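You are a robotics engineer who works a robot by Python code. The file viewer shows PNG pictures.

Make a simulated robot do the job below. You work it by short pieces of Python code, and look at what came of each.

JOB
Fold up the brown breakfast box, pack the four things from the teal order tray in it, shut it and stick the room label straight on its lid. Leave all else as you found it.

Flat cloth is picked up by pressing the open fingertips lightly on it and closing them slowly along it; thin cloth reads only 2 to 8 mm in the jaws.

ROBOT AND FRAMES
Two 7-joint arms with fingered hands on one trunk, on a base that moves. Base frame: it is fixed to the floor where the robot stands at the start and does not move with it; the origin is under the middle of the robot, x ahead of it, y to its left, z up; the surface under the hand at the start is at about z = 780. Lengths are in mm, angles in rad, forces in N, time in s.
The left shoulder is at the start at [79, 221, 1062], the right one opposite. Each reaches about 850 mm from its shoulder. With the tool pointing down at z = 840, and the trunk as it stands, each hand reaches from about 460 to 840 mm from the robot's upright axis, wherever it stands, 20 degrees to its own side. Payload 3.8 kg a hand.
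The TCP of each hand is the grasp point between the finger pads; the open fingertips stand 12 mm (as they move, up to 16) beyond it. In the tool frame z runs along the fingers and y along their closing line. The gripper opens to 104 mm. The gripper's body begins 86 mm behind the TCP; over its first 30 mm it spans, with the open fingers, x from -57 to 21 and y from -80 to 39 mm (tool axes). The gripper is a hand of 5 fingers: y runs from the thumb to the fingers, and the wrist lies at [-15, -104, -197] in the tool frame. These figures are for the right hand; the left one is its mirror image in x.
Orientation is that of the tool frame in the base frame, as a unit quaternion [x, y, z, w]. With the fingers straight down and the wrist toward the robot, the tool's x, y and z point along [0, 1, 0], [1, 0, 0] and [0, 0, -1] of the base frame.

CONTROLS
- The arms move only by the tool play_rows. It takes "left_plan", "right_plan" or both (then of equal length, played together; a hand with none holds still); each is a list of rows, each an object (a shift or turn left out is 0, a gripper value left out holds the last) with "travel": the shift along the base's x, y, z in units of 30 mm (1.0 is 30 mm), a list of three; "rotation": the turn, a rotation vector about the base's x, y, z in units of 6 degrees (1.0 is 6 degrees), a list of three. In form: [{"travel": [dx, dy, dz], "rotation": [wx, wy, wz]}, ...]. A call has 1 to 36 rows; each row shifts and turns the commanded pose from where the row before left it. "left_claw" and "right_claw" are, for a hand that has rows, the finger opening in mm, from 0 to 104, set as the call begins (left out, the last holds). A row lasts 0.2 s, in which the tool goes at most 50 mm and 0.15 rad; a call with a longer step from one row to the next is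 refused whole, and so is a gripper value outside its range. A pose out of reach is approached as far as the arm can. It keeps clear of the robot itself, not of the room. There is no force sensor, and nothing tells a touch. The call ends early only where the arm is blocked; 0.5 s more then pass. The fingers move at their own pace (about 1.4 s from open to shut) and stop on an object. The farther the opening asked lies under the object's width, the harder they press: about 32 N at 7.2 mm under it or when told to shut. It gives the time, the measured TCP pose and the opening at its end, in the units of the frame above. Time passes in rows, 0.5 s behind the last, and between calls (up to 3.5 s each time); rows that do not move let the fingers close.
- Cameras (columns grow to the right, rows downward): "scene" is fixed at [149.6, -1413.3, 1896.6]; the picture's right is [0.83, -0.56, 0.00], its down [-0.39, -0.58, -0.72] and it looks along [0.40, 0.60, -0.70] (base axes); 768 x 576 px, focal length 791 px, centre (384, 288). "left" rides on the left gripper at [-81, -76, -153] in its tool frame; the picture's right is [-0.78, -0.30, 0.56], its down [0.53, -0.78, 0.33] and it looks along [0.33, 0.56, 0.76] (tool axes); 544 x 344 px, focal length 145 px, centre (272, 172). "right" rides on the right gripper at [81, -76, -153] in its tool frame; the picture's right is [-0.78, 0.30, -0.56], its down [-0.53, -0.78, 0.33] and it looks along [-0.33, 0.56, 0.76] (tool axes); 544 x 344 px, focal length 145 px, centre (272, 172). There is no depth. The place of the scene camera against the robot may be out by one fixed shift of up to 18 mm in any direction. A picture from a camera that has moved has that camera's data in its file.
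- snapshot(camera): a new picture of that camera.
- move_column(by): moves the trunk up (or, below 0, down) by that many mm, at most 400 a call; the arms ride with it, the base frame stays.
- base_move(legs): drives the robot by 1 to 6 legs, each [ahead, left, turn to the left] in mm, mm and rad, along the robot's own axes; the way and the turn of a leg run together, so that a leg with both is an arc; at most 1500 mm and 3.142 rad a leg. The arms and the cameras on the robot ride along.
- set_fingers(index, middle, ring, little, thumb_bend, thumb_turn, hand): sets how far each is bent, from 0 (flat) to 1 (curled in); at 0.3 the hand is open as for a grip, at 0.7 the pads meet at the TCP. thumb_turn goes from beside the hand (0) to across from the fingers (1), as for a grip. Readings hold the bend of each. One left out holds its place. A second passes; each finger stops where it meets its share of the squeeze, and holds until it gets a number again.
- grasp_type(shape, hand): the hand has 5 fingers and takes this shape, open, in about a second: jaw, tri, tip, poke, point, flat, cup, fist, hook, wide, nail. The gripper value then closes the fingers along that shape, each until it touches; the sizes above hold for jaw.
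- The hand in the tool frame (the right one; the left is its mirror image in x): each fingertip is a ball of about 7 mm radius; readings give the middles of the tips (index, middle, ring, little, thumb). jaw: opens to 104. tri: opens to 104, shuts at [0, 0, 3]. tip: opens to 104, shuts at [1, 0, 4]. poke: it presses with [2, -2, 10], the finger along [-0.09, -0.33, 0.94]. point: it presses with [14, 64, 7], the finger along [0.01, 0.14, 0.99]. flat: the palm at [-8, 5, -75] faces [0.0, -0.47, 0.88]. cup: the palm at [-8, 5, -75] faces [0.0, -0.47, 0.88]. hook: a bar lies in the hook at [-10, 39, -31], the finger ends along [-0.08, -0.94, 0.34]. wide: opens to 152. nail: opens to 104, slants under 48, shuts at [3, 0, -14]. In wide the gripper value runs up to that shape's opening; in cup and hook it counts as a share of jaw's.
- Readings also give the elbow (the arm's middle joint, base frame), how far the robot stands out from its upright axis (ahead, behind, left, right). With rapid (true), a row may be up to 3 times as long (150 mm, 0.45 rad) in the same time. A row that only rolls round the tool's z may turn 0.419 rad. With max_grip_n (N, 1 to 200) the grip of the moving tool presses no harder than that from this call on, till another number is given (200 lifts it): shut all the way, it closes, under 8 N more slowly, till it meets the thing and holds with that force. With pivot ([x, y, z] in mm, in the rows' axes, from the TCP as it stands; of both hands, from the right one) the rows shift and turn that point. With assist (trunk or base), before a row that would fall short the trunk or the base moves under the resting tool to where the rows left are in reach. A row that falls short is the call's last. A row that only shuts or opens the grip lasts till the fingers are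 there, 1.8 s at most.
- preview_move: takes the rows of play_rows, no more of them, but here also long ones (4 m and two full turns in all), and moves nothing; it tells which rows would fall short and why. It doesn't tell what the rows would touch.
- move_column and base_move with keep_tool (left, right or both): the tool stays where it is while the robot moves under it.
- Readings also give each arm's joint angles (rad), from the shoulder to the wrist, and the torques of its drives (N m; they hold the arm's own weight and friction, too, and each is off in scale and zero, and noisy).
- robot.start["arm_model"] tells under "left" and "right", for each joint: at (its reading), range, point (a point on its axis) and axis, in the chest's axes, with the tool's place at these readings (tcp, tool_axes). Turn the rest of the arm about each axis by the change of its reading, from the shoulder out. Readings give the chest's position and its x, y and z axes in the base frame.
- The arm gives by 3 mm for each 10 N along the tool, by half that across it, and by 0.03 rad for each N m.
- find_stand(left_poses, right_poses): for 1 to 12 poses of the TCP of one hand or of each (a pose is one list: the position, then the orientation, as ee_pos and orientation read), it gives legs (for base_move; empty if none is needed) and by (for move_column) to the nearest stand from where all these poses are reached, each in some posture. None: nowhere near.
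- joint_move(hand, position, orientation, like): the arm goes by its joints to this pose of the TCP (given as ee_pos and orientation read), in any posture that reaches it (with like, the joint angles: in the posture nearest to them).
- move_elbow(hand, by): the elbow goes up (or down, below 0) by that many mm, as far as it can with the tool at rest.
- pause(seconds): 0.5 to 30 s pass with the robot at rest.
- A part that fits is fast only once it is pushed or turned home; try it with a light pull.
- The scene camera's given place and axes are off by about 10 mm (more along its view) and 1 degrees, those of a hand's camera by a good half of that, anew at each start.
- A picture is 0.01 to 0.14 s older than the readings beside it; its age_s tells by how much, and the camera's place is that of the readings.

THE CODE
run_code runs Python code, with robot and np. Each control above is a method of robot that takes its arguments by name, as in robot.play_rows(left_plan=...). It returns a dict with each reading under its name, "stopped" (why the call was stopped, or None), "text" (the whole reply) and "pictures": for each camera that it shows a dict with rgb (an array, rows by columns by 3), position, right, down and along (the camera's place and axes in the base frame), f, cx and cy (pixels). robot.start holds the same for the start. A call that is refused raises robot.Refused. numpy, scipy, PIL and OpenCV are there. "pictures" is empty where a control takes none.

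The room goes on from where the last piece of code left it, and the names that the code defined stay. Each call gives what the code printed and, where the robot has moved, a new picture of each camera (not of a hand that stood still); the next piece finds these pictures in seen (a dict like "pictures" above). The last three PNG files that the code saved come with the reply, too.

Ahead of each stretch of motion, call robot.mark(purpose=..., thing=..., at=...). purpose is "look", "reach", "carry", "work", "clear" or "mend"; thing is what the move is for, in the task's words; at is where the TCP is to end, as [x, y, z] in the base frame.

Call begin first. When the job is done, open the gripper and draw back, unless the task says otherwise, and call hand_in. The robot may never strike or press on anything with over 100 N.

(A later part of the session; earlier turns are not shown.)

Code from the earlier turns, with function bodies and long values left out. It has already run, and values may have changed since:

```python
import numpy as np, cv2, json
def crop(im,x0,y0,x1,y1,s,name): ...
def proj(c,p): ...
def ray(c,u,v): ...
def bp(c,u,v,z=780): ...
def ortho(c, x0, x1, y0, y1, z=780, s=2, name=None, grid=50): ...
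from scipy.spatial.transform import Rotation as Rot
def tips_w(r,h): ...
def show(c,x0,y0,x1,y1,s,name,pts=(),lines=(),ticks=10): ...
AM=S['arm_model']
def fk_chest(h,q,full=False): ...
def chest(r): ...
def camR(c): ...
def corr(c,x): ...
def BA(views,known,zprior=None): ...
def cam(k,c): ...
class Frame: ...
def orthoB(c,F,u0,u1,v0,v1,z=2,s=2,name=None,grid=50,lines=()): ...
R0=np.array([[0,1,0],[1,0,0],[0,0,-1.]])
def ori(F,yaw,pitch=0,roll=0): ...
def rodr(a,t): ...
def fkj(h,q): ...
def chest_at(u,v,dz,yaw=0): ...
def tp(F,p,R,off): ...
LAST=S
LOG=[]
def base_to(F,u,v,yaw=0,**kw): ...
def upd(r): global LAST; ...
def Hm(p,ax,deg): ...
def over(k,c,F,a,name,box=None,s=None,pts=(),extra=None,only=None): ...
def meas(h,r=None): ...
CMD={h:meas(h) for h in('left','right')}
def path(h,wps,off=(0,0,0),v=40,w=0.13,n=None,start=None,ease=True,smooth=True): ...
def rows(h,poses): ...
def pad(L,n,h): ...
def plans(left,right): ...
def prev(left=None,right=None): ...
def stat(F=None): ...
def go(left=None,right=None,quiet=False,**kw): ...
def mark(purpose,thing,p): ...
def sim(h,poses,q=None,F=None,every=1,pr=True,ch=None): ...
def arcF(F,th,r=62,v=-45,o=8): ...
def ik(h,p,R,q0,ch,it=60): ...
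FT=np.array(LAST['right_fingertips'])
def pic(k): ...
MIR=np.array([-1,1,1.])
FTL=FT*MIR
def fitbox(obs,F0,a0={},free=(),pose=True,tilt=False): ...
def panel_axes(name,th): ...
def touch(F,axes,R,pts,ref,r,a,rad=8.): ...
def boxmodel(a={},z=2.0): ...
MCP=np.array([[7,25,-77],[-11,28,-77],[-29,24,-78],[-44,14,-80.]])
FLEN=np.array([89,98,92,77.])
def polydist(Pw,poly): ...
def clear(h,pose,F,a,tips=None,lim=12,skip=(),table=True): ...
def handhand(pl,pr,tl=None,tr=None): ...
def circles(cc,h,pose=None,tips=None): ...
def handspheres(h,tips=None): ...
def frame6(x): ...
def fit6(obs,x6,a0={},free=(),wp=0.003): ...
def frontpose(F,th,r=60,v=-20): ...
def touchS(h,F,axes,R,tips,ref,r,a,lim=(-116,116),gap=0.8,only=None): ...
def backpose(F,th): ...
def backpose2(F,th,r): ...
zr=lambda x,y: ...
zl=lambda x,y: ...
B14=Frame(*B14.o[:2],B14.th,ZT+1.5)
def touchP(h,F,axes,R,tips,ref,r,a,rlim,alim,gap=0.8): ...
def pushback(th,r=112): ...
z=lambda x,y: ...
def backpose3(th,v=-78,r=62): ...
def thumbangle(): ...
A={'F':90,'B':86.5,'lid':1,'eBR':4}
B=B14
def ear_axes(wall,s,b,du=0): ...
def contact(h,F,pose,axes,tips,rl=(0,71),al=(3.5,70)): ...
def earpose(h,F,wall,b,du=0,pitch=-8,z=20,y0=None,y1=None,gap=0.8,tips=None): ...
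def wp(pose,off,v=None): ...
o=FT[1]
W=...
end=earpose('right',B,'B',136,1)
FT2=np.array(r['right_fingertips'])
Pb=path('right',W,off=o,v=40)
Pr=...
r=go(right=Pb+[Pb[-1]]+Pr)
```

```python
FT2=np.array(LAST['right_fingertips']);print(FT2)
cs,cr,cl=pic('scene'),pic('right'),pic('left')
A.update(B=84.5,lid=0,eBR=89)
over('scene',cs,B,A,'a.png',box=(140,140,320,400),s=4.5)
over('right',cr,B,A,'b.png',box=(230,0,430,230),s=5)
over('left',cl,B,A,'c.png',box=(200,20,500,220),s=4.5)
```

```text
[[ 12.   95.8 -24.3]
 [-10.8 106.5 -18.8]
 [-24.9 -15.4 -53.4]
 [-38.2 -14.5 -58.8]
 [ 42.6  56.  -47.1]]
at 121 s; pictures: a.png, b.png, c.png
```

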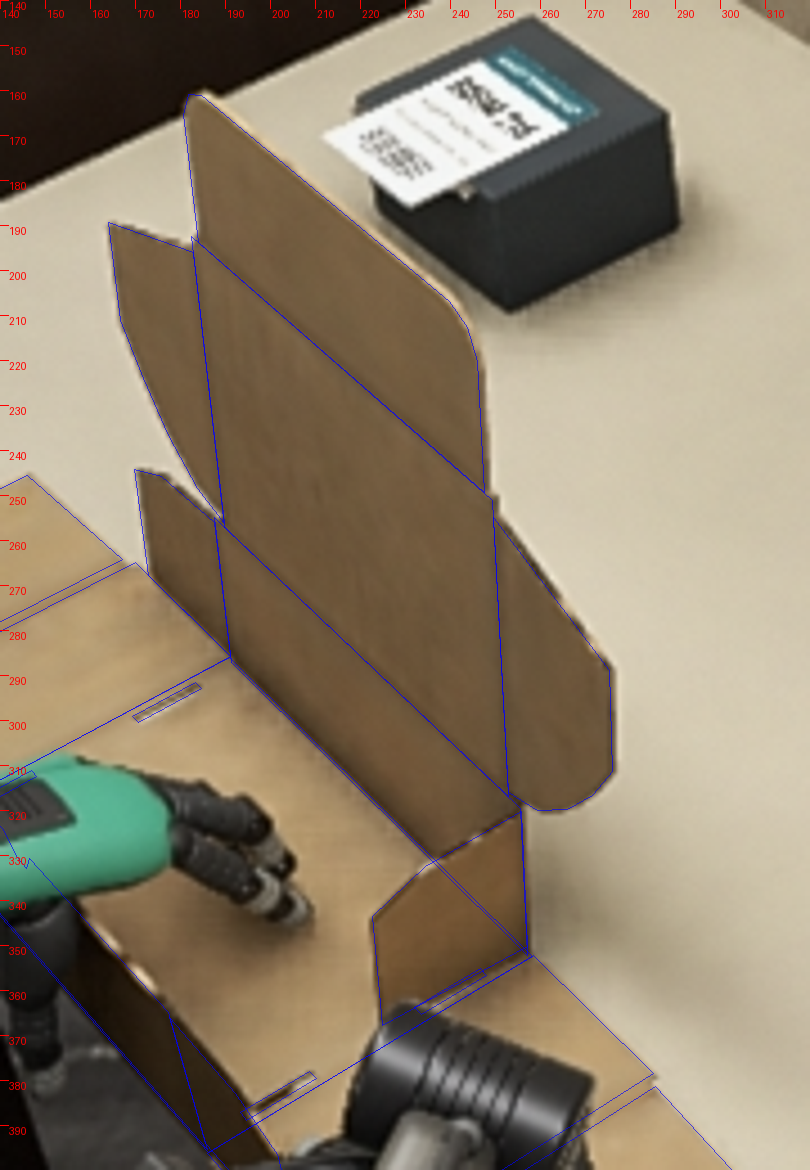

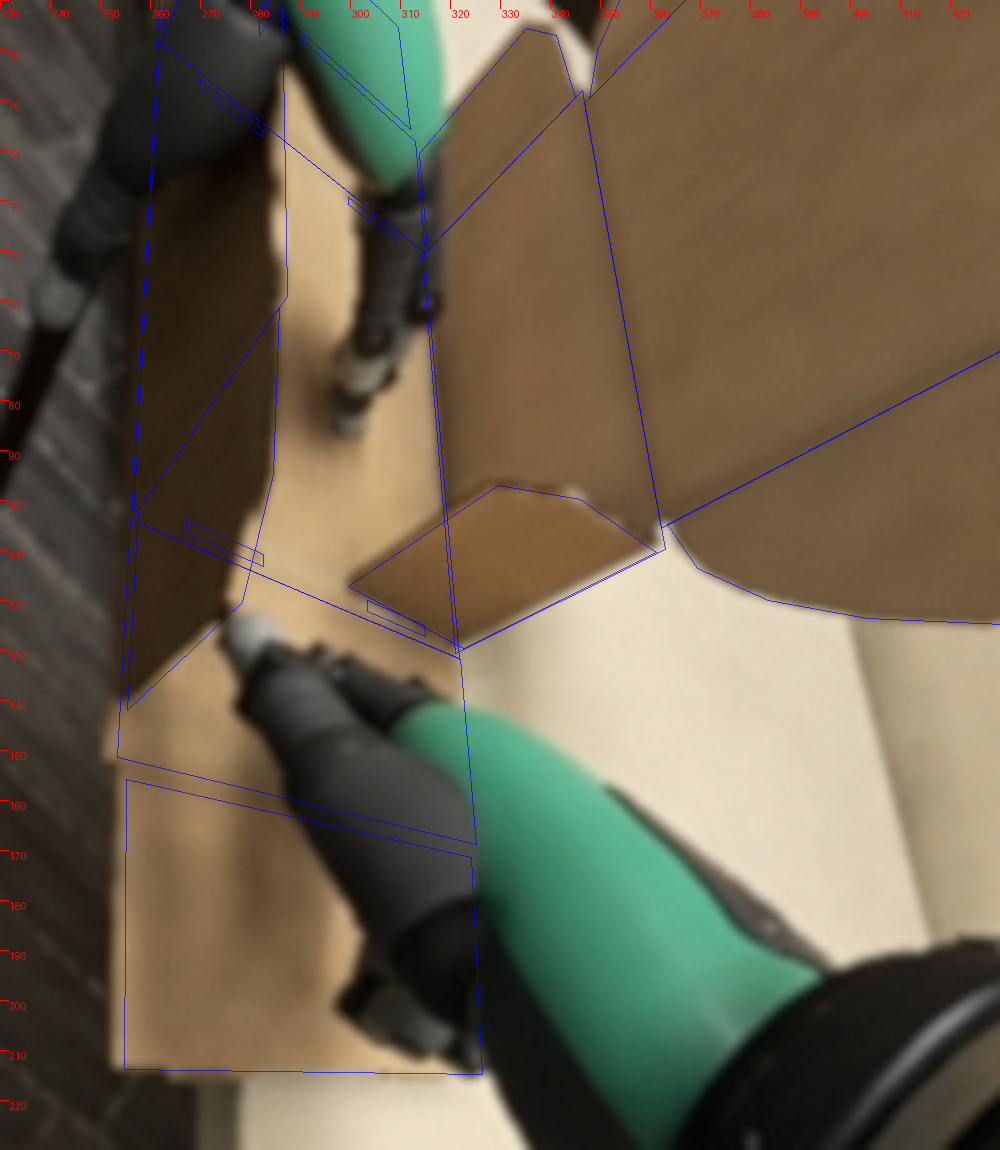

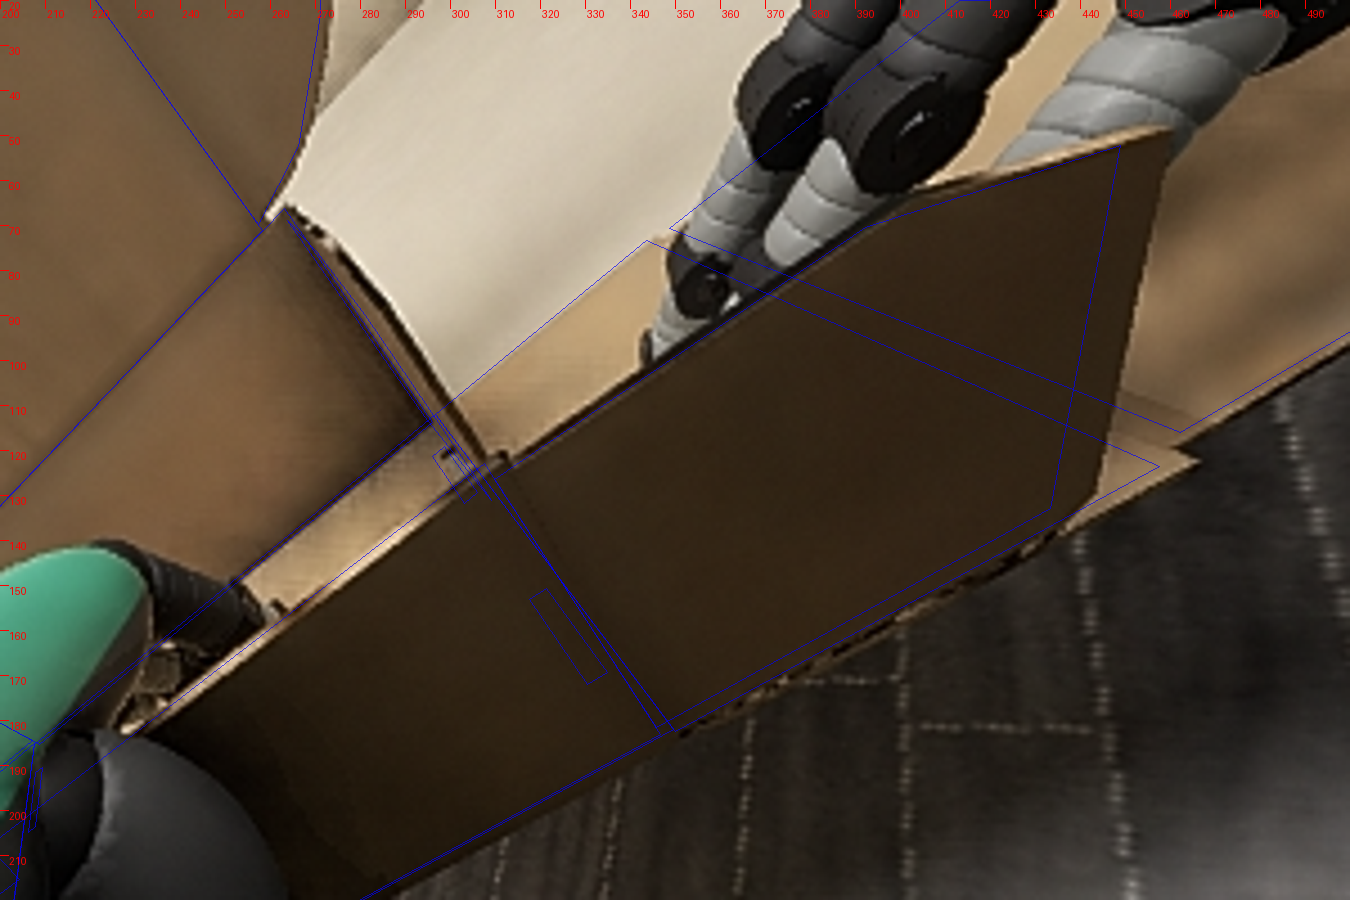

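```python
A.update(eBR=88)
o=FT2[1]
ep=lambda b,**k:earpose('right',B,'F',b,y0=78,y1=110,z=19,**k)
W=[(B.w([-45,-202,21]),ori(B,72,-8)),(B.w([-84,-204,20]),ori(B,76,-8),30),(B.w([-95,-182,19]),ori(B,78,-8),24)]+[wp(ep(b),o,16) for b in (5,25,45,65,85,105,120,130,139)]
Pb=path('right',W,off=o,v=40)
Pr=path('right',[(B.w([-24,-97,19]),ori(B,107,-8),11),(B.w([-21,-122,19]),ori(B,102,-8),13),(B.w([-28,-200,24]),ori(B,88,-6),36)],off=o,start=Pb[-1])
print(len(Pb),len(Pr))
for p in Pb[:8]: print(B.l(p[0]+p[1]@o).round(),clear('right',p,B,A,FT2,lim=14))
for b in [60,90,105,120,139]:
    p=ep(b)
    print(b,B.l(p[0]+p[1]@o).round(),contact('right',B,p,ear_axes('F',-1,b,0),FT2),'\n    ',clear('right',p,B,dict(A,eFR=b),FT2,skip=('eFR',)),handhand(CMD['left'],p,tr=FT2))
prev(right=Pb+Pr);sim('right',Pb+Pr,every=4);
```

```text
15 7
[ -13. -181.   20.] thT/eFR:9 midT/OR:12
[ -42. -201.   21.] idxT/eFR:12 midT/OR:12 midT/IR:13
[ -72. -204.   20.] midT/eFR:11 midT/IR:12 midT/OR:12
[ -92. -196.   19.] midT/eFR:9
[ -92. -177.   19.] midT/eFR:7 mid/eFR:8
[ -77. -171.   19.] midT/eFR:-8 mid/eFR:-7 midT/OR:10
[ -62. -170.   19.] idx/eFR:1 idxT/eFR:1 mid/eFR:4 midT/eFR:7 midT/OR:10
[ -48. -164.   19.] idx/eFR:-2 idxT/eFR:-2 midT/OR:10
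60 [ -32. -150.   19.] midT r56 z19 g0.8| mid r61 z30 g7.8| mid r66 z40 g15.1| 
     midT/OR:10 idx/midT:102
90 [ -20. -123.   19.] midT r57 z19 g0.8| mid r58 z30 g9.0| idxT r36 z26 g14.1| 
     midT/OR:10 midT/floor:11 idx/midT:74
105 [ -20. -108.   19.] midT r57 z19 g0.8| mid r57 z30 g9.1| idxT r34 z26 g9.7| 
     midT/floor:10 idx/midT:59
120 [-24. -94.  19.] midT r57 z19 g0.8| idxT r33 z26 g4.9| mid r55 z30 g8.9| 
     midT/floor:10 idx/midT:47
139 [-32. -79.  19.] idxT r32 z26 g0.8| midT r57 z19 g3.3| idx r29 z36 g7.1| 
     midT/floor:10 idx/midT:39
every row is in reach
right fingertips at the last pose, as now bent (base frame): [[374.0, -596.0, 813.0], [396.0, -585.0, 807.0], [420.0, -700.0, 855.0], [433.0, -698.0, 860.0], [347.0, -636.0, 840.0]]
1 0.0 [ 1.56  1.92 -1.54  2.23  1.85 -0.95 -0.73] mg 0.28 j 4 elb [-337. -489.  301.] wr [ -51. -344.  228.]
5 0.0 [ 1.55  2.09 -1.57  2.37  1.92 -0.99 -0.98] mg 0.14 j 4 elb [-384. -484.  313.] wr [ -97. -348.  227.]
9 0.0 [ 1.56  1.74 -1.5   2.08  1.97 -1.12 -1.11] mg 0.43 j 4 elb [-286. -485.  289.] wr [  -2. -332.  227.]
13 0.0 [ 1.56  1.45 -1.45  1.91  1.97 -1.24 -1.2 ] mg 0.61 j 4 elb [-207. -459.  268.] wr [  60. -271.  227.]
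17 0.0 [ 1.54  1.42 -1.43  1.89  1.97 -1.26 -1.23] mg 0.62 j 4 elb [-200. -455.  265.] wr [  65. -263.  227.]
21 0.0 [ 1.49  1.75 -1.45  1.99  2.05 -1.14 -1.23] mg 0.52 j 4 elb [-287. -485.  292.] wr [  10. -360.  225.]
22 0.0 [ 1.48  1.82 -1.46  2.    2.08 -1.13 -1.26] mg 0.52 j 4 elb [-308. -488.  299.] wr [  -4. -384.  225.]
at 121 s; pictures: scene
```

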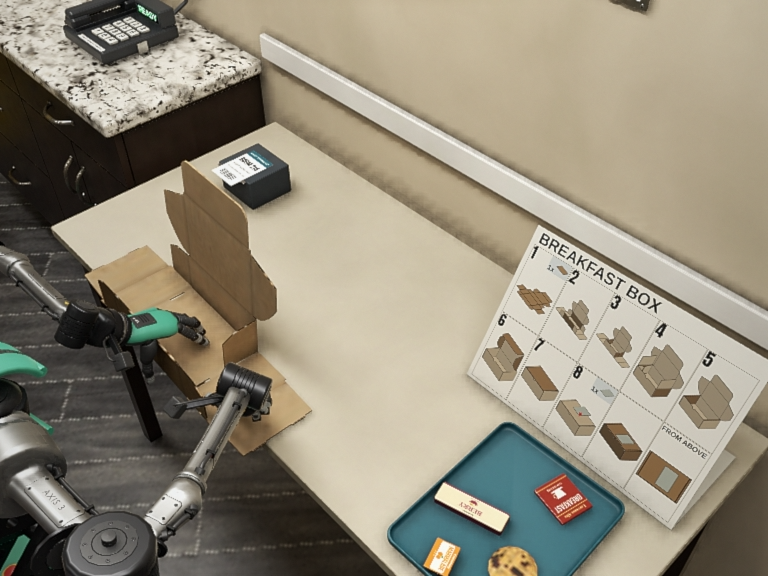

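```python
ep=lambda b,**k:earpose('right',B,'F',b,y0=78,y1=120,z=19,**k)
W=[(B.w([-40,-204,21]),ori(B,72,-8)),(B.w([-84,-206,20]),ori(B,76,-8),30),(B.w([-96,-183,19]),ori(B,78,-8),24)]+[wp(ep(b),o,16) for b in (5,25,45,65,85,105,120,130,139)]
Pb=path('right',W,off=o,v=40)
Pr=path('right',[(B.w([-24,-96,19]),ori(B,116,-8),11),(B.w([-21,-121,19]),ori(B,108,-8),13),(B.w([-30,-210,24]),ori(B,88,-6),36)],off=o,start=Pb[-1])
p=ep(139);print(contact('right',B,p,ear_axes('F',-1,139,0),FT2),clear('right',p,B,dict(A,eFR=139),FT2,skip=('eFR',)),len(Pb),len(Pr))
pv=robot.preview_move(**plans(None,Pb+[Pb[-1]]+Pr));print(pv['text'][:40])
assert 'every row is in reach' in pv['text']
mark('work','right front ear of the box',p[0])
r=go(right=Pb+[Pb[-1]]+Pr)
A.update(eFR=92)
over('scene',pic('scene'),B,A,'a.png',box=(100,230,320,428),s=5.5)
over('right',pic('right'),B,A,'b.png',box=(200,0,430,230),s=5)
over('left',pic('left'),B,A,'c.png',box=(200,20,500,220),s=4.5)
```

```text
midT r57 z19 g0.8| idxT r32 z26 g2.7| mid r54 z30 g8.7| ring/eBR:3 lit/eBR:3 palm/eBR:8 mid/eBR:10 midT/floor:10 15 8
every row is in reach
right fingertips a
left tcp [ -7.8 -24.7   2.8] err [ 0.9 -0.8  7.2] rot [-0.2 -1.9 -0.2] w 104.0 bend [0.3, 0.3, 0.3, 0.3, 0.3, 0.97] 
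   q [1.456, 0.187, -1.599, 1.969, 0.389, -1.552, 1.482] elb [-181.  322.  171.] 
   tips [[50.5, -33.1, 9.9], [52.8, -15.7, 8.9], [51.5, -0.6, 11.0], [46.5, 16.6, 30.9], [-66.1, -22.2, -8.4]]
right tcp [ -17.3 -310.9   17.8] err [-1.7 -0.9 -0.1] rot [-0.2 -0.4  0. ] w 40.3 bend [0.0, 0.0, 0.95, 0.95, 0.33, 0.08] 
   q [1.555, 1.855, -1.515, 1.998, 2.08, -1.154, -1.285] elb [-315. -488.  292.] 
   tips [[-22.7, -212.4, 31.5], [0.8, -203.9, 25.0], [6.5, -322.0, 72.7], [19.8, -321.5, 78.1], [-56.0, -247.3, 58.3]]
at 127 s; pictures: scene, right, left, a.png, b.png, c.png
```

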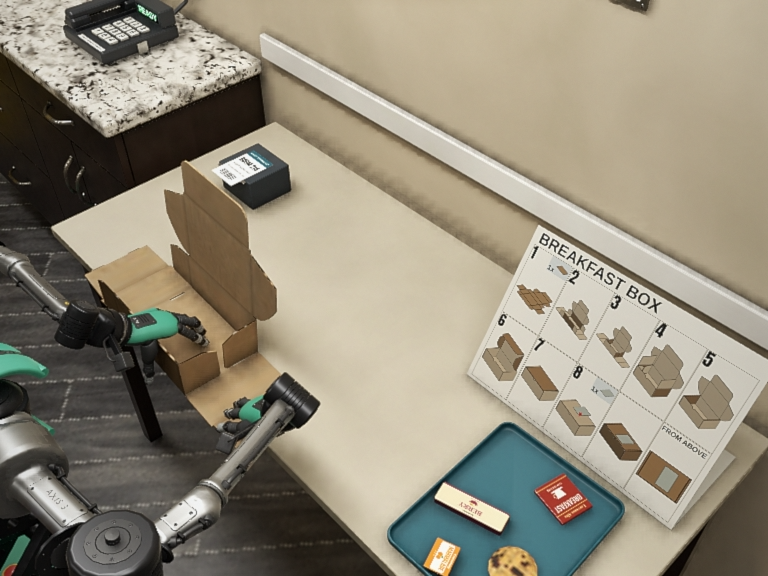

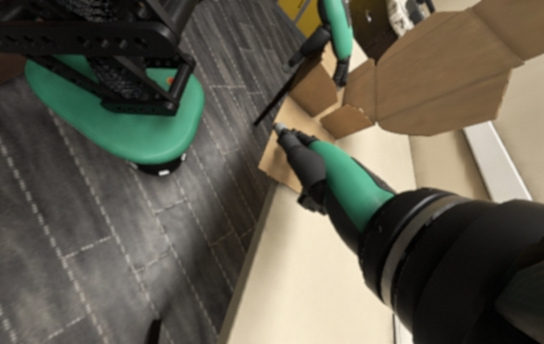

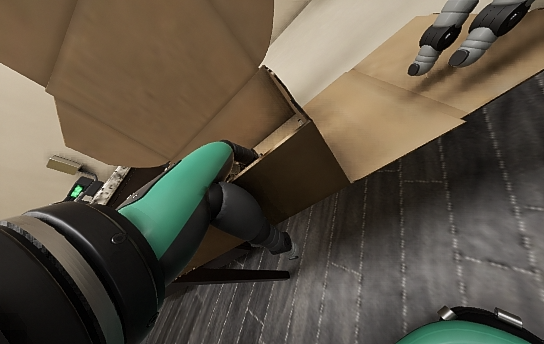

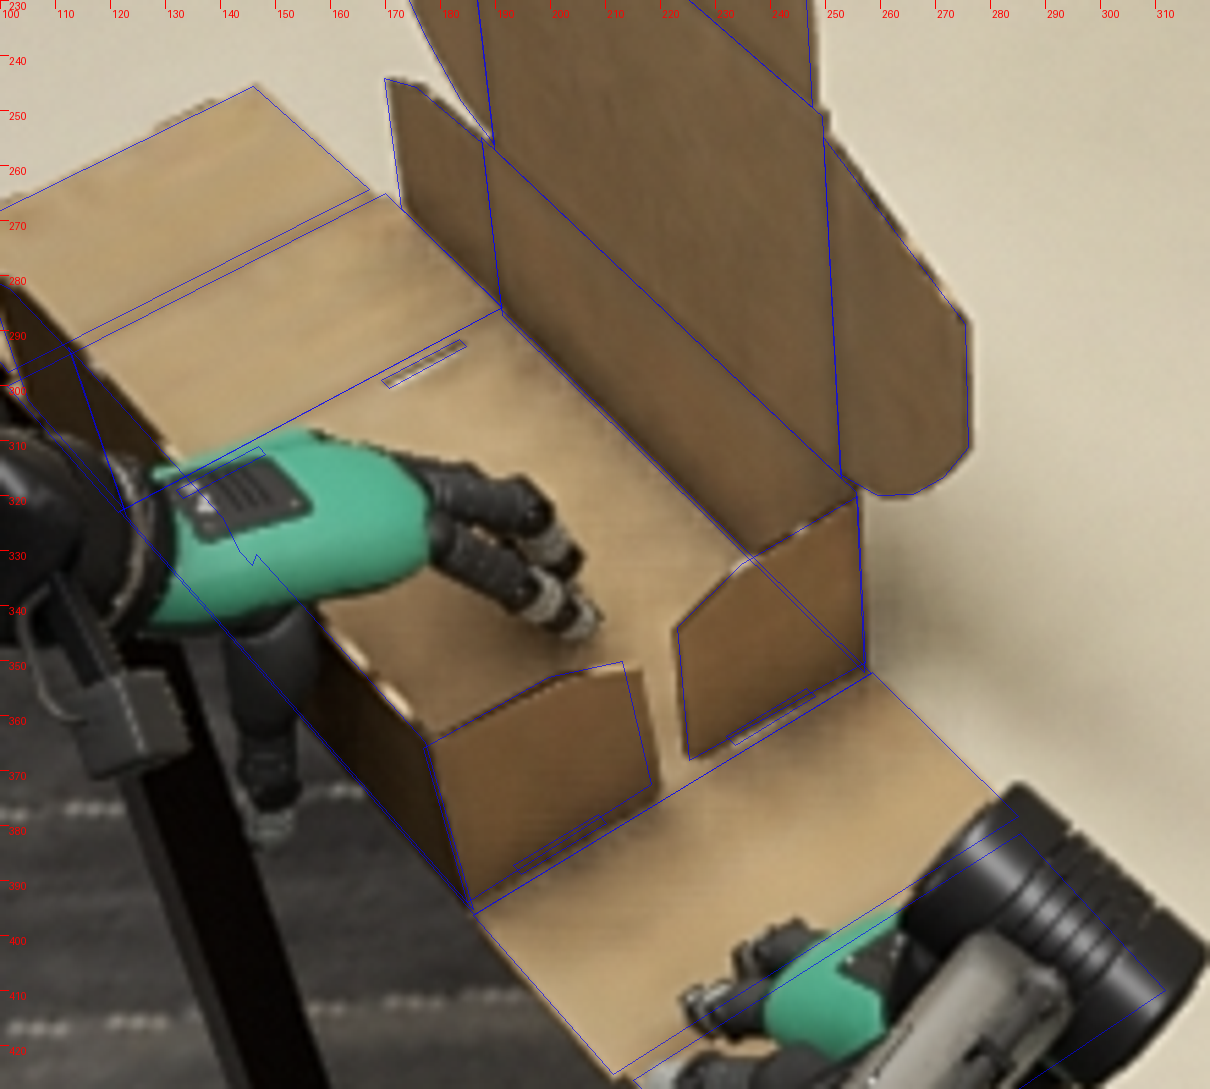

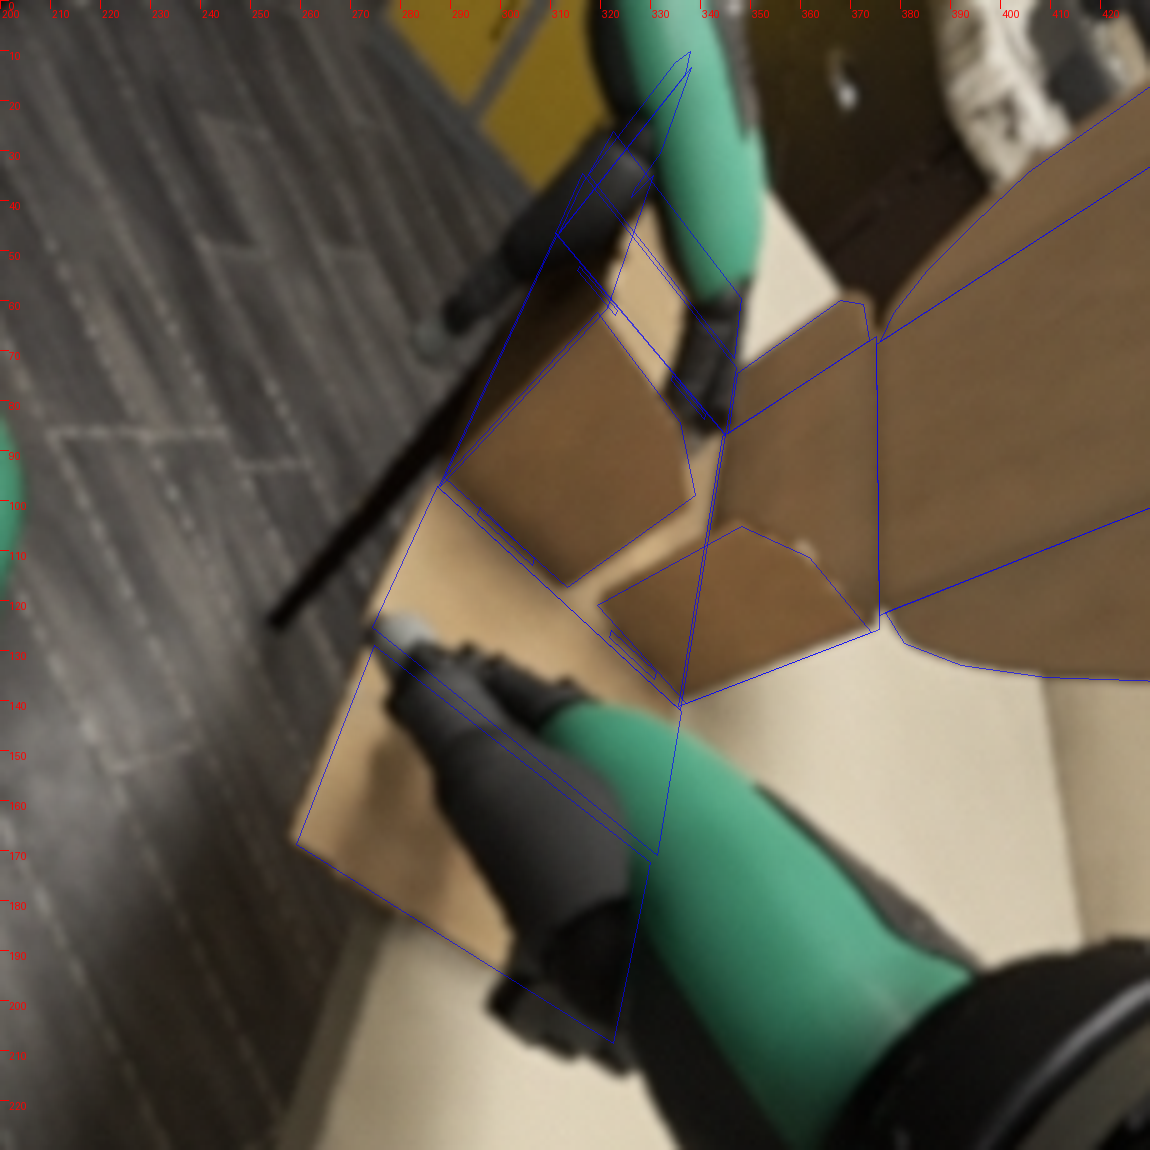

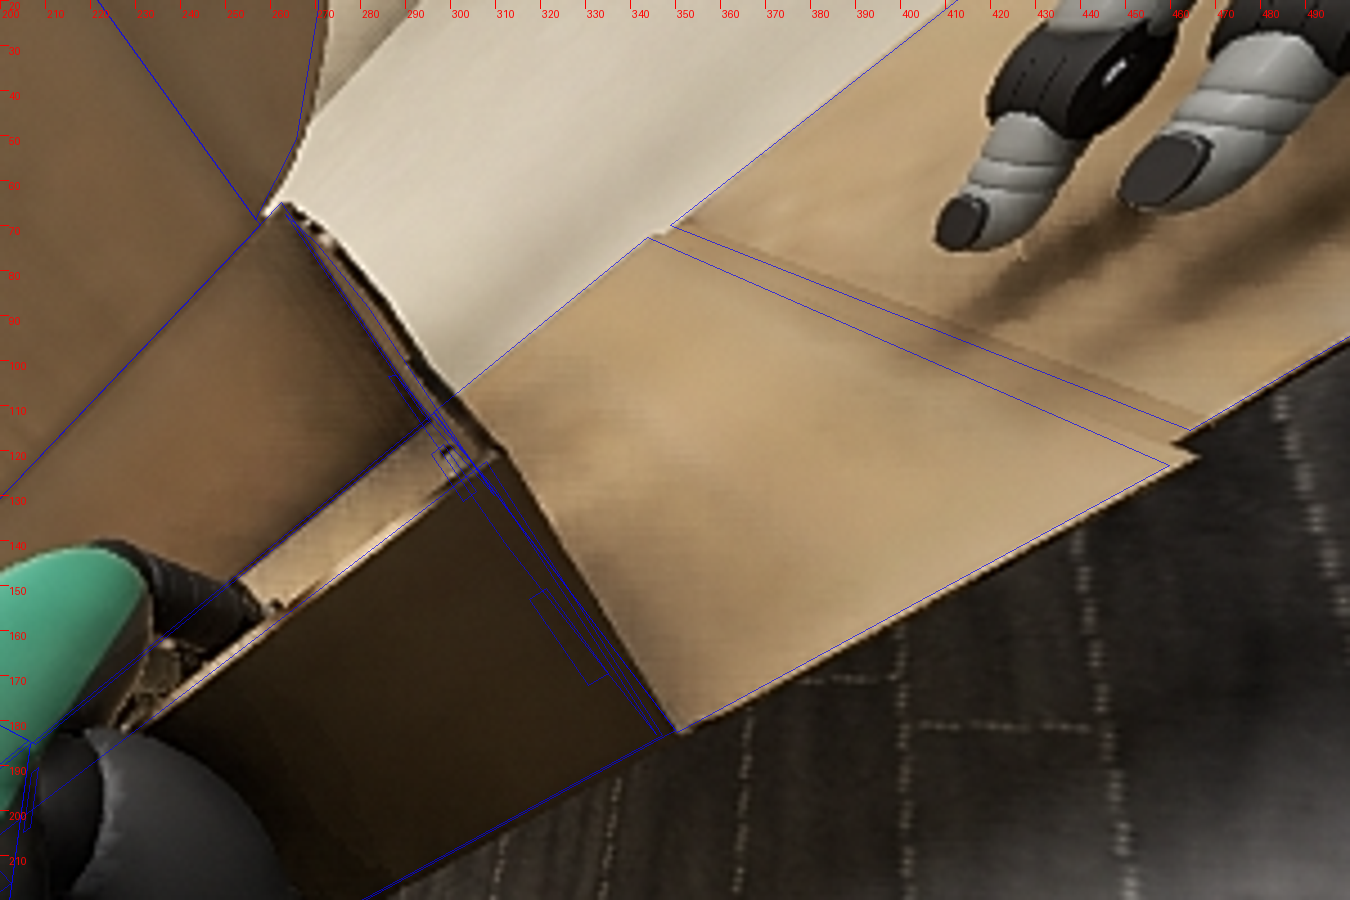

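```python
A.update(eFR=87)
seen_=set()
for r in LOG:
    for h in('left','right'):
        if h+'_bend' in r and h+'_fingertips' in r:
            k=(h,tuple(r[h+'_bend']))
            if k in seen_: continue
            seen_.add(k);t=np.array(r[h+'_fingertips'])
            print(h[0],r[h+'_bend'],r[h+'_gripper_width'],t[[0,1,2,3,4]].round().astype(int).tolist())
print(np.array(AM['right']['range']).round(2))
```

```text
l [0.3, 0.3, 0.3, 0.3, 0.3, 0.97] 103.6 [[-6, 58, 2], [10, 59, 4], [28, 60, 0], [43, 57, -19], [-1, -58, 2]]
r [0.3, 0.3, 0.3, 0.3, 0.3, 0.97] 103.5 [[6, 58, 3], [-11, 59, 4], [-29, 59, 0], [-43, 57, -20], [0, -58, 2]]
r [0.01, 0.04, 0.06, 0.05, 0.34, 0.15] 0.0 [[11, 94, -22], [-10, 100, -14], [-32, 92, -17], [-53, 72, -33], [48, 52, -45]]
r [0.01, 0.0, 0.0, 0.02, 0.7, 0.0] 0.0 [[11, 94, -22], [-11, 106, -19], [-34, 98, -24], [-54, 74, -34], [39, 56, -47]]
r [0.0, 0.0, 0.0, 0.01, 0.7, 0.0] 0.0 [[11, 94, -22], [-11, 106, -19], [-34, 98, -24], [-54, 74, -34], [39, 56, -47]]
r [0.0, 0.0, 0.0, 0.02, 0.7, 0.0] 0.0 [[11, 94, -22], [-11, 106, -19], [-34, 98, -24], [-54, 73, -33], [39, 56, -47]]
l [0.02, 0.04, 0.03, 0.04, 0.33, 0.1] 0.0 [[-12, 93, -20], [11, 102, -15], [32, 95, -22], [53, 74, -32], [-47, 53, -45]]
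l [0.0, 0.0, 0.0, 0.03, 0.7, 0.0] 0.0 [[-10, 95, -22], [11, 107, -20], [33, 97, -24], [54, 72, -34], [-40, 56, -47]]
l [0.0, 0.0, 0.0, 0.02, 0.7, 0.0] 96.2 [[-12, 96, -25], [11, 106, -20], [33, 97, -24], [55, 74, -34], [-40, 56, -47]]
r [0.01, 0.0, 0.0, 0.01, 0.7, 0.0] 0.0 [[12, 94, -21], [-11, 106, -19], [-34, 98, -24], [-55, 73, -34], [39, 56, -47]]
l [0.0, 0.0, 0.0, 0.01, 0.7, 0.0] 96.2 [[-12, 96, -25], [11, 107, -21], [33, 97, -24], [56, 75, -37], [-40, 56, -47]]
l [0.0, 0.02, 0.0, 0.01, 0.33, 0.03] 95.9 [[-8, 97, -26], [11, 104, -17], [33, 97, -24], [56, 75, -37], [-38, 58, -48]]
r [0.01, 0.0, 0.0, 0.04, 0.7, 0.0] 0.0 [[11, 94, -21], [-11, 106, -19], [-32, 97, -24], [-54, 72, -32], [39, 56, -47]]
r [0.01, 0.0, 0.0, 0.0, 0.7, 0.0] 0.0 [[11, 94, -21], [-11, 106, -19], [-32, 98, -24], [-55, 76, -38], [39, 56, -47]]
l [0.3, 0.29, 0.28, 0.25, 0.11, 0.9] 97.6 [[-6, 61, 3], [12, 61, 4], [27, 63, 0], [44, 59, -20], [-7, -54, 4]]
l [0.31, 0.31, 0.29, 0.3, 0.3, 0.97] 100.2 [[-6, 57, 3], [10, 58, 3], [28, 59, 1], [42, 56, -19], [-1, -60, 1]]
l [0.31, 0.29, 0.29, 0.3, 0.37, 0.97] 92.5 [[-6, 57, 3], [12, 62, 3], [28, 59, 1], [42, 56, -19], [-1, -56, 2]]
l [0.31, 0.3, 0.29, 0.3, 0.36, 0.97] 94.4 [[-6, 57, 3], [11, 60, 5], [28, 59, 1], [42, 56, -19], [-1, -56, 2]]
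r [0.01, 0.0, 0.02, 0.0, 0.7, 0.0] 0.0 [[11, 94, -21], [-11, 106, -19], [-31, 94, -18], [-55, 76, -37], [39, 56, -47]]
l [0.31, 0.3, 0.29, 0.3, 0.33, 0.97] 99.6 [[-6, 57, 3], [11, 59, 4], [28, 59, 1], [42, 56, -19], [0, -60, 2]]
l [0.31, 0.3, 0.29, 0.3, 0.34, 0.98] 96.4 [[-6, 57, 3], [11, 59, 4], [28, 59, 1], [42, 56, -19], [0, -60, 2]]
r [0.0, 0.0, 0.01, 0.0, 0.7, 0.0] 0.0 [[10, 95, -22], [-11, 106, -19], [-31, 97, -24], [-55, 76, -37], [39, 56, -47]]
l [0.31, 0.3, 0.29, 0.3, 0.35, 0.97] 94.6 [[-6, 57, 3], [11, 59, 4], [28, 59, 1], [42, 56, -19], [0, -59, 1]]
l [0.31, 0.3, 0.29, 0.3, 0.3, 0.97] 101.3 [[-6, 57, 3], [11, 59, 4], [28, 59, 1], [42, 56, -19], [0, -60, 2]]
l [0.58, 0.57, 0.57, 0.57, 0.54, 1.0] 34.7 [[-5, 22, 3], [11, 24, 3], [29, 24, 0], [42, 26, -12], [1, -27, 3]]
l [0.7, 0.71, 0.71, 0.71, 0.68, 1.0] 0.0 [[-8, 3, 4], [11, 5, 3], [28, 4, 0], [42, 4, -11], [1, -10, 3]]
r [0.0, 0.0, 0.0, 0.0, 0.7, 0.0] 0.0 [[12, 94, -22], [-11, 106, -19], [-33, 98, -24], [-55, 76, -37], [39, 56, -47]]
l [0.69, 0.71, 0.72, 0.72, 0.68, 1.0] 0.0 [[-8, 4, 5], [11, 3, 4], [27, 2, -1], [42, 0, -14], [-1, -8, 2]]
l [0.69, 0.71, 0.71, 0.72, 0.68, 1.0] 0.0 [[-7, 4, 4], [11, 3, 4], [28, 2, 0], [42, 2, -13], [-1, -8, 2]]
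l [0.69, 0.71, 0.72, 0.72, 0.69, 1.0] 0.0 [[-7, 4, 4], [11, 3, 4], [26, 0, 0], [43, 1, -13], [-1, -9, 3]]
l [0.7, 0.71, 0.72, 0.72, 0.68, 1.0] 0.0 [[-7, 3, 4], [12, 2, 3], [27, 0, -1], [43, 1, -13], [0, -8, 2]]
l [0.3, 0.29, 0.3, 0.3, 0.35, 0.97] 97.0 [[-6, 59, 3], [12, 61, 3], [26, 59, 2], [43, 57, -19], [-1, -59, 1]]
r [0.03, 0.01, 0.0, 0.0, 0.7, 0.0] 96.2 [[10, 94, -22], [-11, 103, -16], [-33, 98, -24], [-55, 76, -37], [39, 56, -47]]
l [0.3, 0.31, 0.3, 0.3, 0.35, 0.97] 96.9 [[-6, 59, 3], [11, 56, 3], [26, 59, 2], [43, 57, -19], [-1, -59, 1]]
r [0.0, 0.01, 0.0, 0.0, 0.7, 0.0] 0.1 [[11, 97, -24], [-10, 104, -16], [-33, 98, -24], [-55, 76, -37], [37, 58, -48]]
l [0.3, 0.3, 0.3, 0.3, 0.35, 0.97] 96.6 [[-6, 59, 3], [11, 61, 3], [26, 59, 2], [43, 57, -19], [-1, -59, 1]]
r [0.0, 0.0, 0.0, 0.0, 0.71, 0.0] 0.1 [[11, 97, -24], [-10, 104, -16], [-33, 98, -24], [-55, 76, -37], [37, 58, -48]]
r [0.0, 0.0, 0.0, 0.0, 0.73, 0.0] 0.1 [[11, 97, -24], [-10, 104, -16], [-33, 98, -24], [-55, 76, -37], [32, 59, -48]]
r [0.0, 0.0, 0.0, 0.0, 0.72, 0.0] 0.1 [[11, 97, -24], [-11, 106, -20], [-33, 98, -24], [-55, 76, -37], [34, 58, -47]]
l [0.3, 0.3, 0.3, 0.3, 0.38, 0.97] 95.8 [[-6, 59, 3], [10, 58, 4], [26, 59, 2], [43, 57, -19], [-1, -56, 2]]
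l [0.3, 0.3, 0.3, 0.3, 0.34, 0.97] 98.6 [[-6, 59, 3], [10, 58, 4], [26, 59, 2], [43, 57, -19], [-1, -60, 2]]
r [0.0, 0.0, 0.0, 0.0, 0.33, 0.0] 0.1 [[11, 97, -24], [-11, 106, -19], [-33, 98, -24], [-55, 76, -37], [39, 56, -47]]
r [0.0, 0.0, 0.0, 0.0, 0.32, 0.0] 0.1 [[11, 97, -24], [-11, 106, -19], [-33, 98, -24], [-55, 76, -37], [42, 56, -48]]
l [0.3, 0.3, 0.3, 0.3, 0.33, 0.97] 98.5 [[-6, 59, 3], [10, 58, 4], [26, 59, 2], [43, 57, -19], [0, -60, 2]]
r [0.0, 0.0, 0.44, 0.49, 0.33, 0.05] 40.0 [[11, 97, -24], [-11, 106, -19], [-31, 38, 3], [-59, 33, -13], [43, 56, -47]]
r [0.0, 0.0, 0.95, 0.95, 0.33, 0.08] 40.3 [[12, 96, -24], [-11, 106, -19], [-25, -15, -53], [-38, -14, -59], [43, 56, -47]]
[[-1.15  2.97]
 [-0.4   2.57]
 [-2.57  2.57]
 [ 0.03  2.51]
 [-2.86  2.86]
 [-2.01  2.01]
 [-3.    3.  ]]
at 127 s; pictures: none, as the robot has not moved
```

```python
HT=np.array([[9,84,-10],[-11,92,-7],[-32,87,-12],[-50,70,-27],[0,-6,3.]])
Rl=ori(B,58,25)
pre=(tp(B,[-74,-314,14],Rl,HT[1]),Rl)
Rm=ori(B,74,8)
PR=path('right',[(tp(B,[-50,-275,36],Rm,HT[1]),Rm),pre],v=45,w=0.14)
pl,RL=CMD['left'];up=np.array([0,0,1.]);dv=B.R[:,1]
PL=path('left',[(pl+up*15,RL,10),(pl+up*17+dv*28,RL,28),(pl+up*14+dv*55,RL,28),(pl+dv*55,RL,7)])
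print(len(PR),len(PL))
for p in PR: print(B.l(p[0]).round(),clear('right',p,B,A,FT2,lim=14))
for p in PL: print(B.l(p[0]).round(),clear('left',p,B,A,lim=10))
print(clear('right',pre,B,A,HT,lim=20))
pv=robot.preview_move(**plans(PL,PR));print(pv['text'][:60])
sim('right',PR,every=2);sim('left',PL,every=3);
```

```text
7 7
[ -52. -327.   16.] 
[ -68. -344.   16.] 
[ -82. -356.   16.] 
[ -95. -365.   13.] 
[-108. -371.   -0.] 
[-120. -376.  -20.] 
[-126. -376.  -31.] 
[-47. -31.   0.] midT/floor:-4 idxT/floor:-3 th/F:-3 ringT/floor:-2 midT/table:-1 idxT/table:0 ringT/table:1 palm/F:4
[-47. -31.   9.] th/F:-0 midT/floor:4 idxT/floor:5 ringT/floor:6
[-47. -11.  11.] th/F:-0 midT/floor:6 idxT/floor:7 ringT/floor:9
[-47.  20.   9.] th/F:-0 midT/floor:5 idxT/floor:6 ringT/floor:7
[-47.  24.   5.] th/F:-1 midT/floor:0 idxT/floor:1 ringT/floor:2 midT/table:4 idxT/table:5 ringT/table:6 palm/F:8
[-47.  24.  -2.] midT/floor:-6 idxT/floor:-5 ringT/floor:-4 midT/table:-3 th/F:-3 idxT/table:-2 ringT/table:-1 palm/F:2
[-47.  24.  -6.] midT/table:-7 ringT/floor:-7 idxT/table:-6 idxT/floor:-6 ringT/table:-5 midT/floor:-5 th/F:-3 palm/F:-1

every row is in reach
left fingertips at the last pose, as n
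1 0.0 [ 1.56  1.9  -1.54  1.99  2.14 -1.13 -1.32] mg 0.52 j 4 elb [-331. -490.  297.] wr [ -20. -413.  221.]
3 0.0 [ 1.61  2.1  -1.68  1.99  2.36 -1.06 -1.49] mg 0.47 j 2 elb [-390. -485.  302.] wr [ -77. -473.  202.]
5 0.0 [ 1.72  2.27 -1.89  1.99  2.52 -0.99 -1.67] mg 0.3 j 2 elb [-441. -472.  286.] wr [-140. -509.  159.]
7 0.0 [ 1.85  2.37 -2.11  1.95  2.62 -0.97 -1.82] mg 0.19 j 2 elb [-471. -458.  258.] wr [-186. -522.  105.]
1 0.0 [ 1.46  0.19 -1.59  1.96  0.43 -1.55  1.47] mg 0.46 j 6 elb [-184.  322.  175.] wr [-139.   -4.  183.]
4 0.0 [ 1.48  0.37 -1.57  2.07  0.46 -1.5   1.43] mg 0.44 j 4 elb [-202.  370.  185.] wr [-137.   47.  192.]
7 0.0 [ 1.46  0.38 -1.59  2.06  0.43 -1.47  1.44] mg 0.45 j 4 elb [-206.  373.  180.] wr [-137.   51.  176.]
at 127 s; pictures: scene
```

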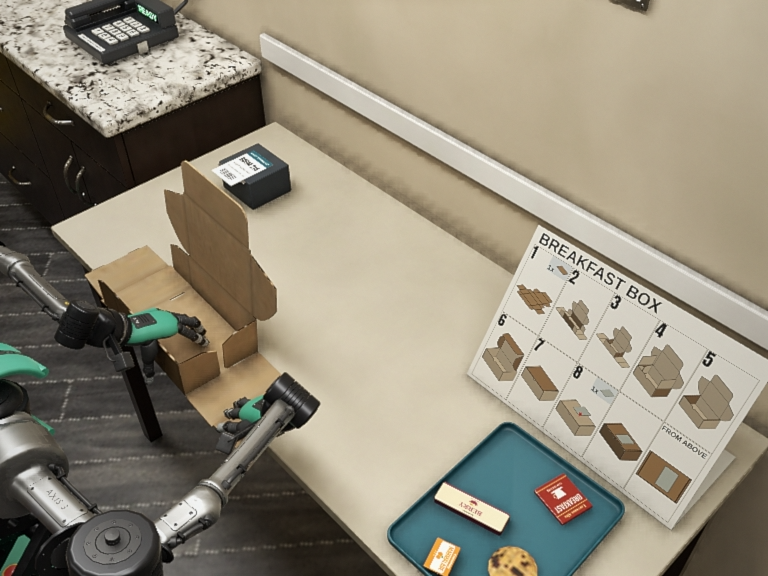

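```python
def spiral(th,ps,r,off=7.8):
    e=lambda a:np.array([-np.cos(np.radians(a)),np.sin(np.radians(a))]);g=np.radians(th+ps)
    return 83*e(th)+6*e(th+ps/2)+r*e(th+ps)-off*np.array([np.sin(g),np.cos(g)])+[0,1]
def sidept(F,s,U,xz): return F.w([U,s*(118-xz[0]),xz[1]])
def sideway(F,h,SP):
    s=1 if h=='left' else -1
    return [(sidept(F,s,U,spiral(th,ps,r,off)),ori(F,-s*yaw,pit,-s*ro),v) for th,ps,r,off,U,yaw,pit,ro,v in SP]
SP=[(0,0,92,11,-60,54,20,-8,16),(0,0,77,11,-56,54,20,-8,12),(8,7,73,7.8,-55,56,20,-7,14),(22,21,64,7.8,-50,62,20,-4,22),(42,41,54,7.8,-32,74,21,0,24),(65,43,52,7.8,-12,84,23,0,24),(88,45,54,7.8,0,90,25,0,20),(90,65,62,7.8,3,90,25,0,14),(90,95,70,7.8,3,90,25,0,14)]
Rl=ori(B,54,20,-8)
pre=(tp(B,[-74,-316,14],Rl,HT[1]),Rl)
Rm=ori(B,72,6,-3)
PR=path('right',[(tp(B,[-50,-275,36],Rm,HT[1]),Rm),pre],v=45,w=0.14)
WS=sideway(B,'right',SP)
PS=path('right',WS,off=HT[1],start=pre)
print(len(PR),len(PS))
for (th,ps,*_),w in zip(SP,WS):
    p=(w[0]-w[1]@HT[1],w[1]);print(th,ps,B.l(w[0]).round(),'thumb',B.l(p[0]+p[1]@HT[4]).round(),clear('right',p,B,dict(A,OR=th,IR=ps),HT,lim=10))
sim('right',PR+PS,every=3);
pv=robot.preview_move(**plans(None,PR+PS));print(pv['text'][:300])
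```

```text
7 23
0 0 [ -60. -299.  -10.] thumb [-120. -365.  -54.] midT/IR:7 mid/IR:9 idxT/IR:10
0 0 [ -56. -284.  -10.] thumb [-116. -350.  -54.] mid/IR:-6 midT/IR:3 ringT/IR:7 idxT/IR:7 idx/IR:7
8 7 [ -55. -279.   25.] thumb [-112. -346.  -19.] mid/IR:-7 midT/IR:0 idxT/IR:2 ringT/IR:4 idx/IR:5
22 21 [ -50. -252.   73.] thumb [-101. -325.   30.] mid/IR:-3 idxT/IR:-1 midT/IR:0 idx/IR:3 ringT/IR:8 ring/IR:10
42 41 [ -32. -197.  115.] thumb [ -67. -278.   70.] midT/IR:0 idxT/IR:3 mid/IR:8
65 43 [ -12. -145.  134.] thumb [ -32. -229.   87.] midT/IR:0 idxT/IR:6 ringT/IR:9
88 45 [ -0. -88. 134.] thumb [ -11. -172.   84.] midT/IR:0 idxT/IR:6 ringT/IR:7
90 65 [  3. -62. 122.] thumb [  -8. -146.   72.] midT/IR:0 idxT/IR:3 ringT/IR:5
90 95 [  3. -43.  90.] thumb [  -8. -128.   39.] idxT/IR:-1 thT/eFR:-0 midT/IR:0 thT/OR:1 ringT/IR:2 idx/IR:2 litT/IR:6 ring/IR:7
1 0.0 [ 1.56  1.91 -1.54  2.01  2.13 -1.12 -1.31] mg 0.51 j 4 elb [-334. -490.  298.] wr [ -23. -411.  223.]
4 0.0 [ 1.65  2.27 -1.75  2.1   2.35 -0.93 -1.51] mg 0.3 j 2 elb [-439. -472.  301.] wr [-127. -478.  196.]
7 0.0 [ 1.81  2.52 -2.07  2.13  2.47 -0.77 -1.76] mg 0.04 j 2 elb [-508. -436.  267.] wr [-216. -490.  126.]
10 0.0 [ 1.84  2.44 -2.16  2.13  2.46 -0.66 -1.77] mg 0.13 j 2 elb [-489. -448.  258.] wr [-200. -469.  102.]
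13 0.0 [ 1.79  2.43 -2.06  2.19  2.46 -0.67 -1.7 ] mg 0.14 j 2 elb [-485. -451.  272.] wr [-189. -461.  128.]
16 0.0 [ 1.74  2.36 -1.85  2.21  2.47 -0.82 -1.53] mg 0.2 j 2 elb [-466. -461.  286.] wr [-153. -457.  185.]
19 0.0 [ 1.78  2.11 -1.72  2.12  2.5  -0.99 -1.4 ] mg 0.36 j 5 elb [-396. -485.  280.] wr [ -76. -432.  222.]
22 0.0 [ 1.83  1.83 -1.72  2.    2.55 -1.04 -1.4 ] mg 0.31 j 5 elb [-313. -490.  274.] wr [  -4. -386.  233.]
25 0.0 [ 1.82  1.64 -1.73  1.95  2.59 -0.99 -1.42] mg 0.27 j 5 elb [-259. -480.  275.] wr [  33. -335.  225.]
28 0.0 [ 1.75  1.56 -1.73  1.95  2.59 -0.88 -1.44] mg 0.27 j 5 elb [-237. -473.  272.] wr [  37. -304.  201.]
30 0.0 [ 1.69  1.53 -1.73  1.95  2.6  -0.83 -1.48] mg 0.26 j 5 elb [-229. -470.  269.] wr [  36. -296.  181.]
every row is in reach
right fingertips at the last pose, as now bent (base frame): [[385.0, -431.0, 889.0], [406.0, -417.0, 889.0], [435.0, -539.0, 870.0], [448.0, -540.0, 875.0], [361.0, -480.0, 893.0]]
at 127 s; pictures: scene
```

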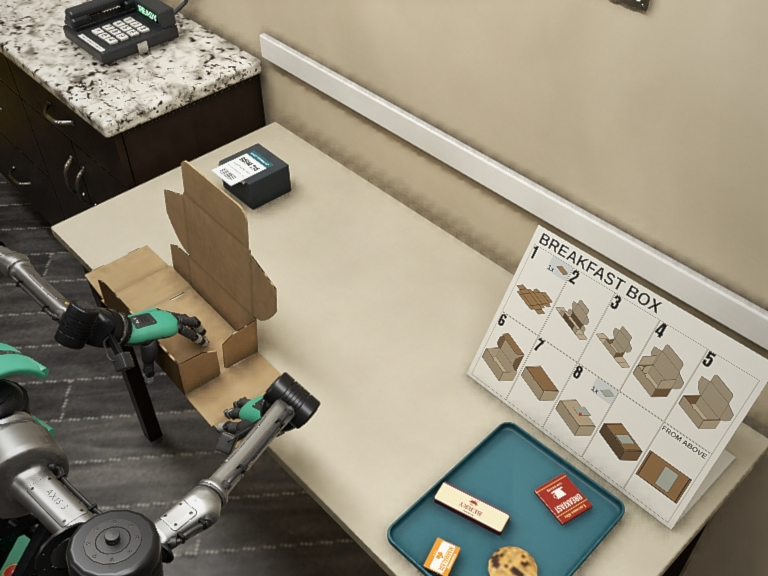

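```python
du=-B.R[:,0]*4
PL=path('left',[(pl+up*15+du*0.6,RL,10),(pl+up*17+dv*28+du,RL,28),(pl+up*14+dv*55+du,RL,28),(pl+dv*55+du+up*0.3,RL,7)])
pre=(tp(B,[-70,-314,12],Rl,HT[1]),Rl)
PR=path('right',[(tp(B,[-50,-275,36],Rm,HT[1]),Rm),pre],v=45,w=0.14)
pv=robot.preview_move(**plans(PL,PR));assert 'every row is in reach' in pv['text'],pv['text']
mark('reach','right side panel of the box',pre[0])
r=go(left=PL,right=PR,quiet=True)
r=upd(robot.set_fingers(hand='right',index=0.1,middle=0.1,ring=0.1,little=0.1,thumb_bend=0.7,thumb_turn=1.0))
print(r['right_fingertips'],r['right_bend'])
# first rows of the approach, while the fingers finish
P0=path('right',[(B.w([-62,-304,-6]),Rl)],off=HT[1],v=10)
r=go(right=P0)
print(r['right_fingertips'])
over('scene',pic('scene'),B,A,'a.png',box=(100,250,330,480),s=5)
over('right',pic('right'),B,A,'b.png',box=(150,0,450,230),s=4.5)
over('left',pic('left'),B,A,'c.png',box=(200,0,544,220),s=4)
```

```text
[[9.6, 86.2, -12.9], [-11.1, 91.7, -7.7], [-27.4, 7.9, -16.2], [-43.2, 5.7, -28.8], [73.5, 6.1, -29.4]] [0.1, 0.1, 0.74, 0.76, 0.79, 0.15]
left tcp [-11.2  30.6   3.5] err [-0.4 -0.6  7.6] rot [ 0.  -1.8 -0. ] w 104.1 bend [0.3, 0.3, 0.3, 0.3, 0.3, 0.97] 
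   q [1.442, 0.382, -1.592, 2.091, 0.386, -1.491, 1.447] elb [-207.  377.  182.] 
   tips [[47.1, 22.4, 10.4], [47.7, 38.8, 10.1], [48.0, 54.9, 11.6], [43.0, 72.0, 31.6], [-69.5, 33.0, -7.5]]
right tcp [ -92.7 -358.9  -42.6] err [-0.9 -3.2  1.3] rot [-0.2 -0.  -0.1] w 91.3 bend [0.1, 0.1, 0.29, 0.4, 0.79, 0.29] 
   q [1.895, 2.489, -2.157, 2.11, 2.386, -0.73, -1.733] elb [-499. -441.  252.] 
   tips [[-54.1, -291.1, -2.6], [-33.8, -299.5, -2.8], [-38.1, -333.7, -9.9], [-34.8, -358.3, 0.5], [-150.2, -323.1, -37.5]]
[[9.6, 86.2, -12.9], [-11.1, 91.7, -7.7], [-29.0, 61.4, -8.5], [-48.8, 48.6, -21.6], [65.6, -5.0, -16.7]]
at 132 s; pictures: scene, right, left, a.png, b.png, c.png
```

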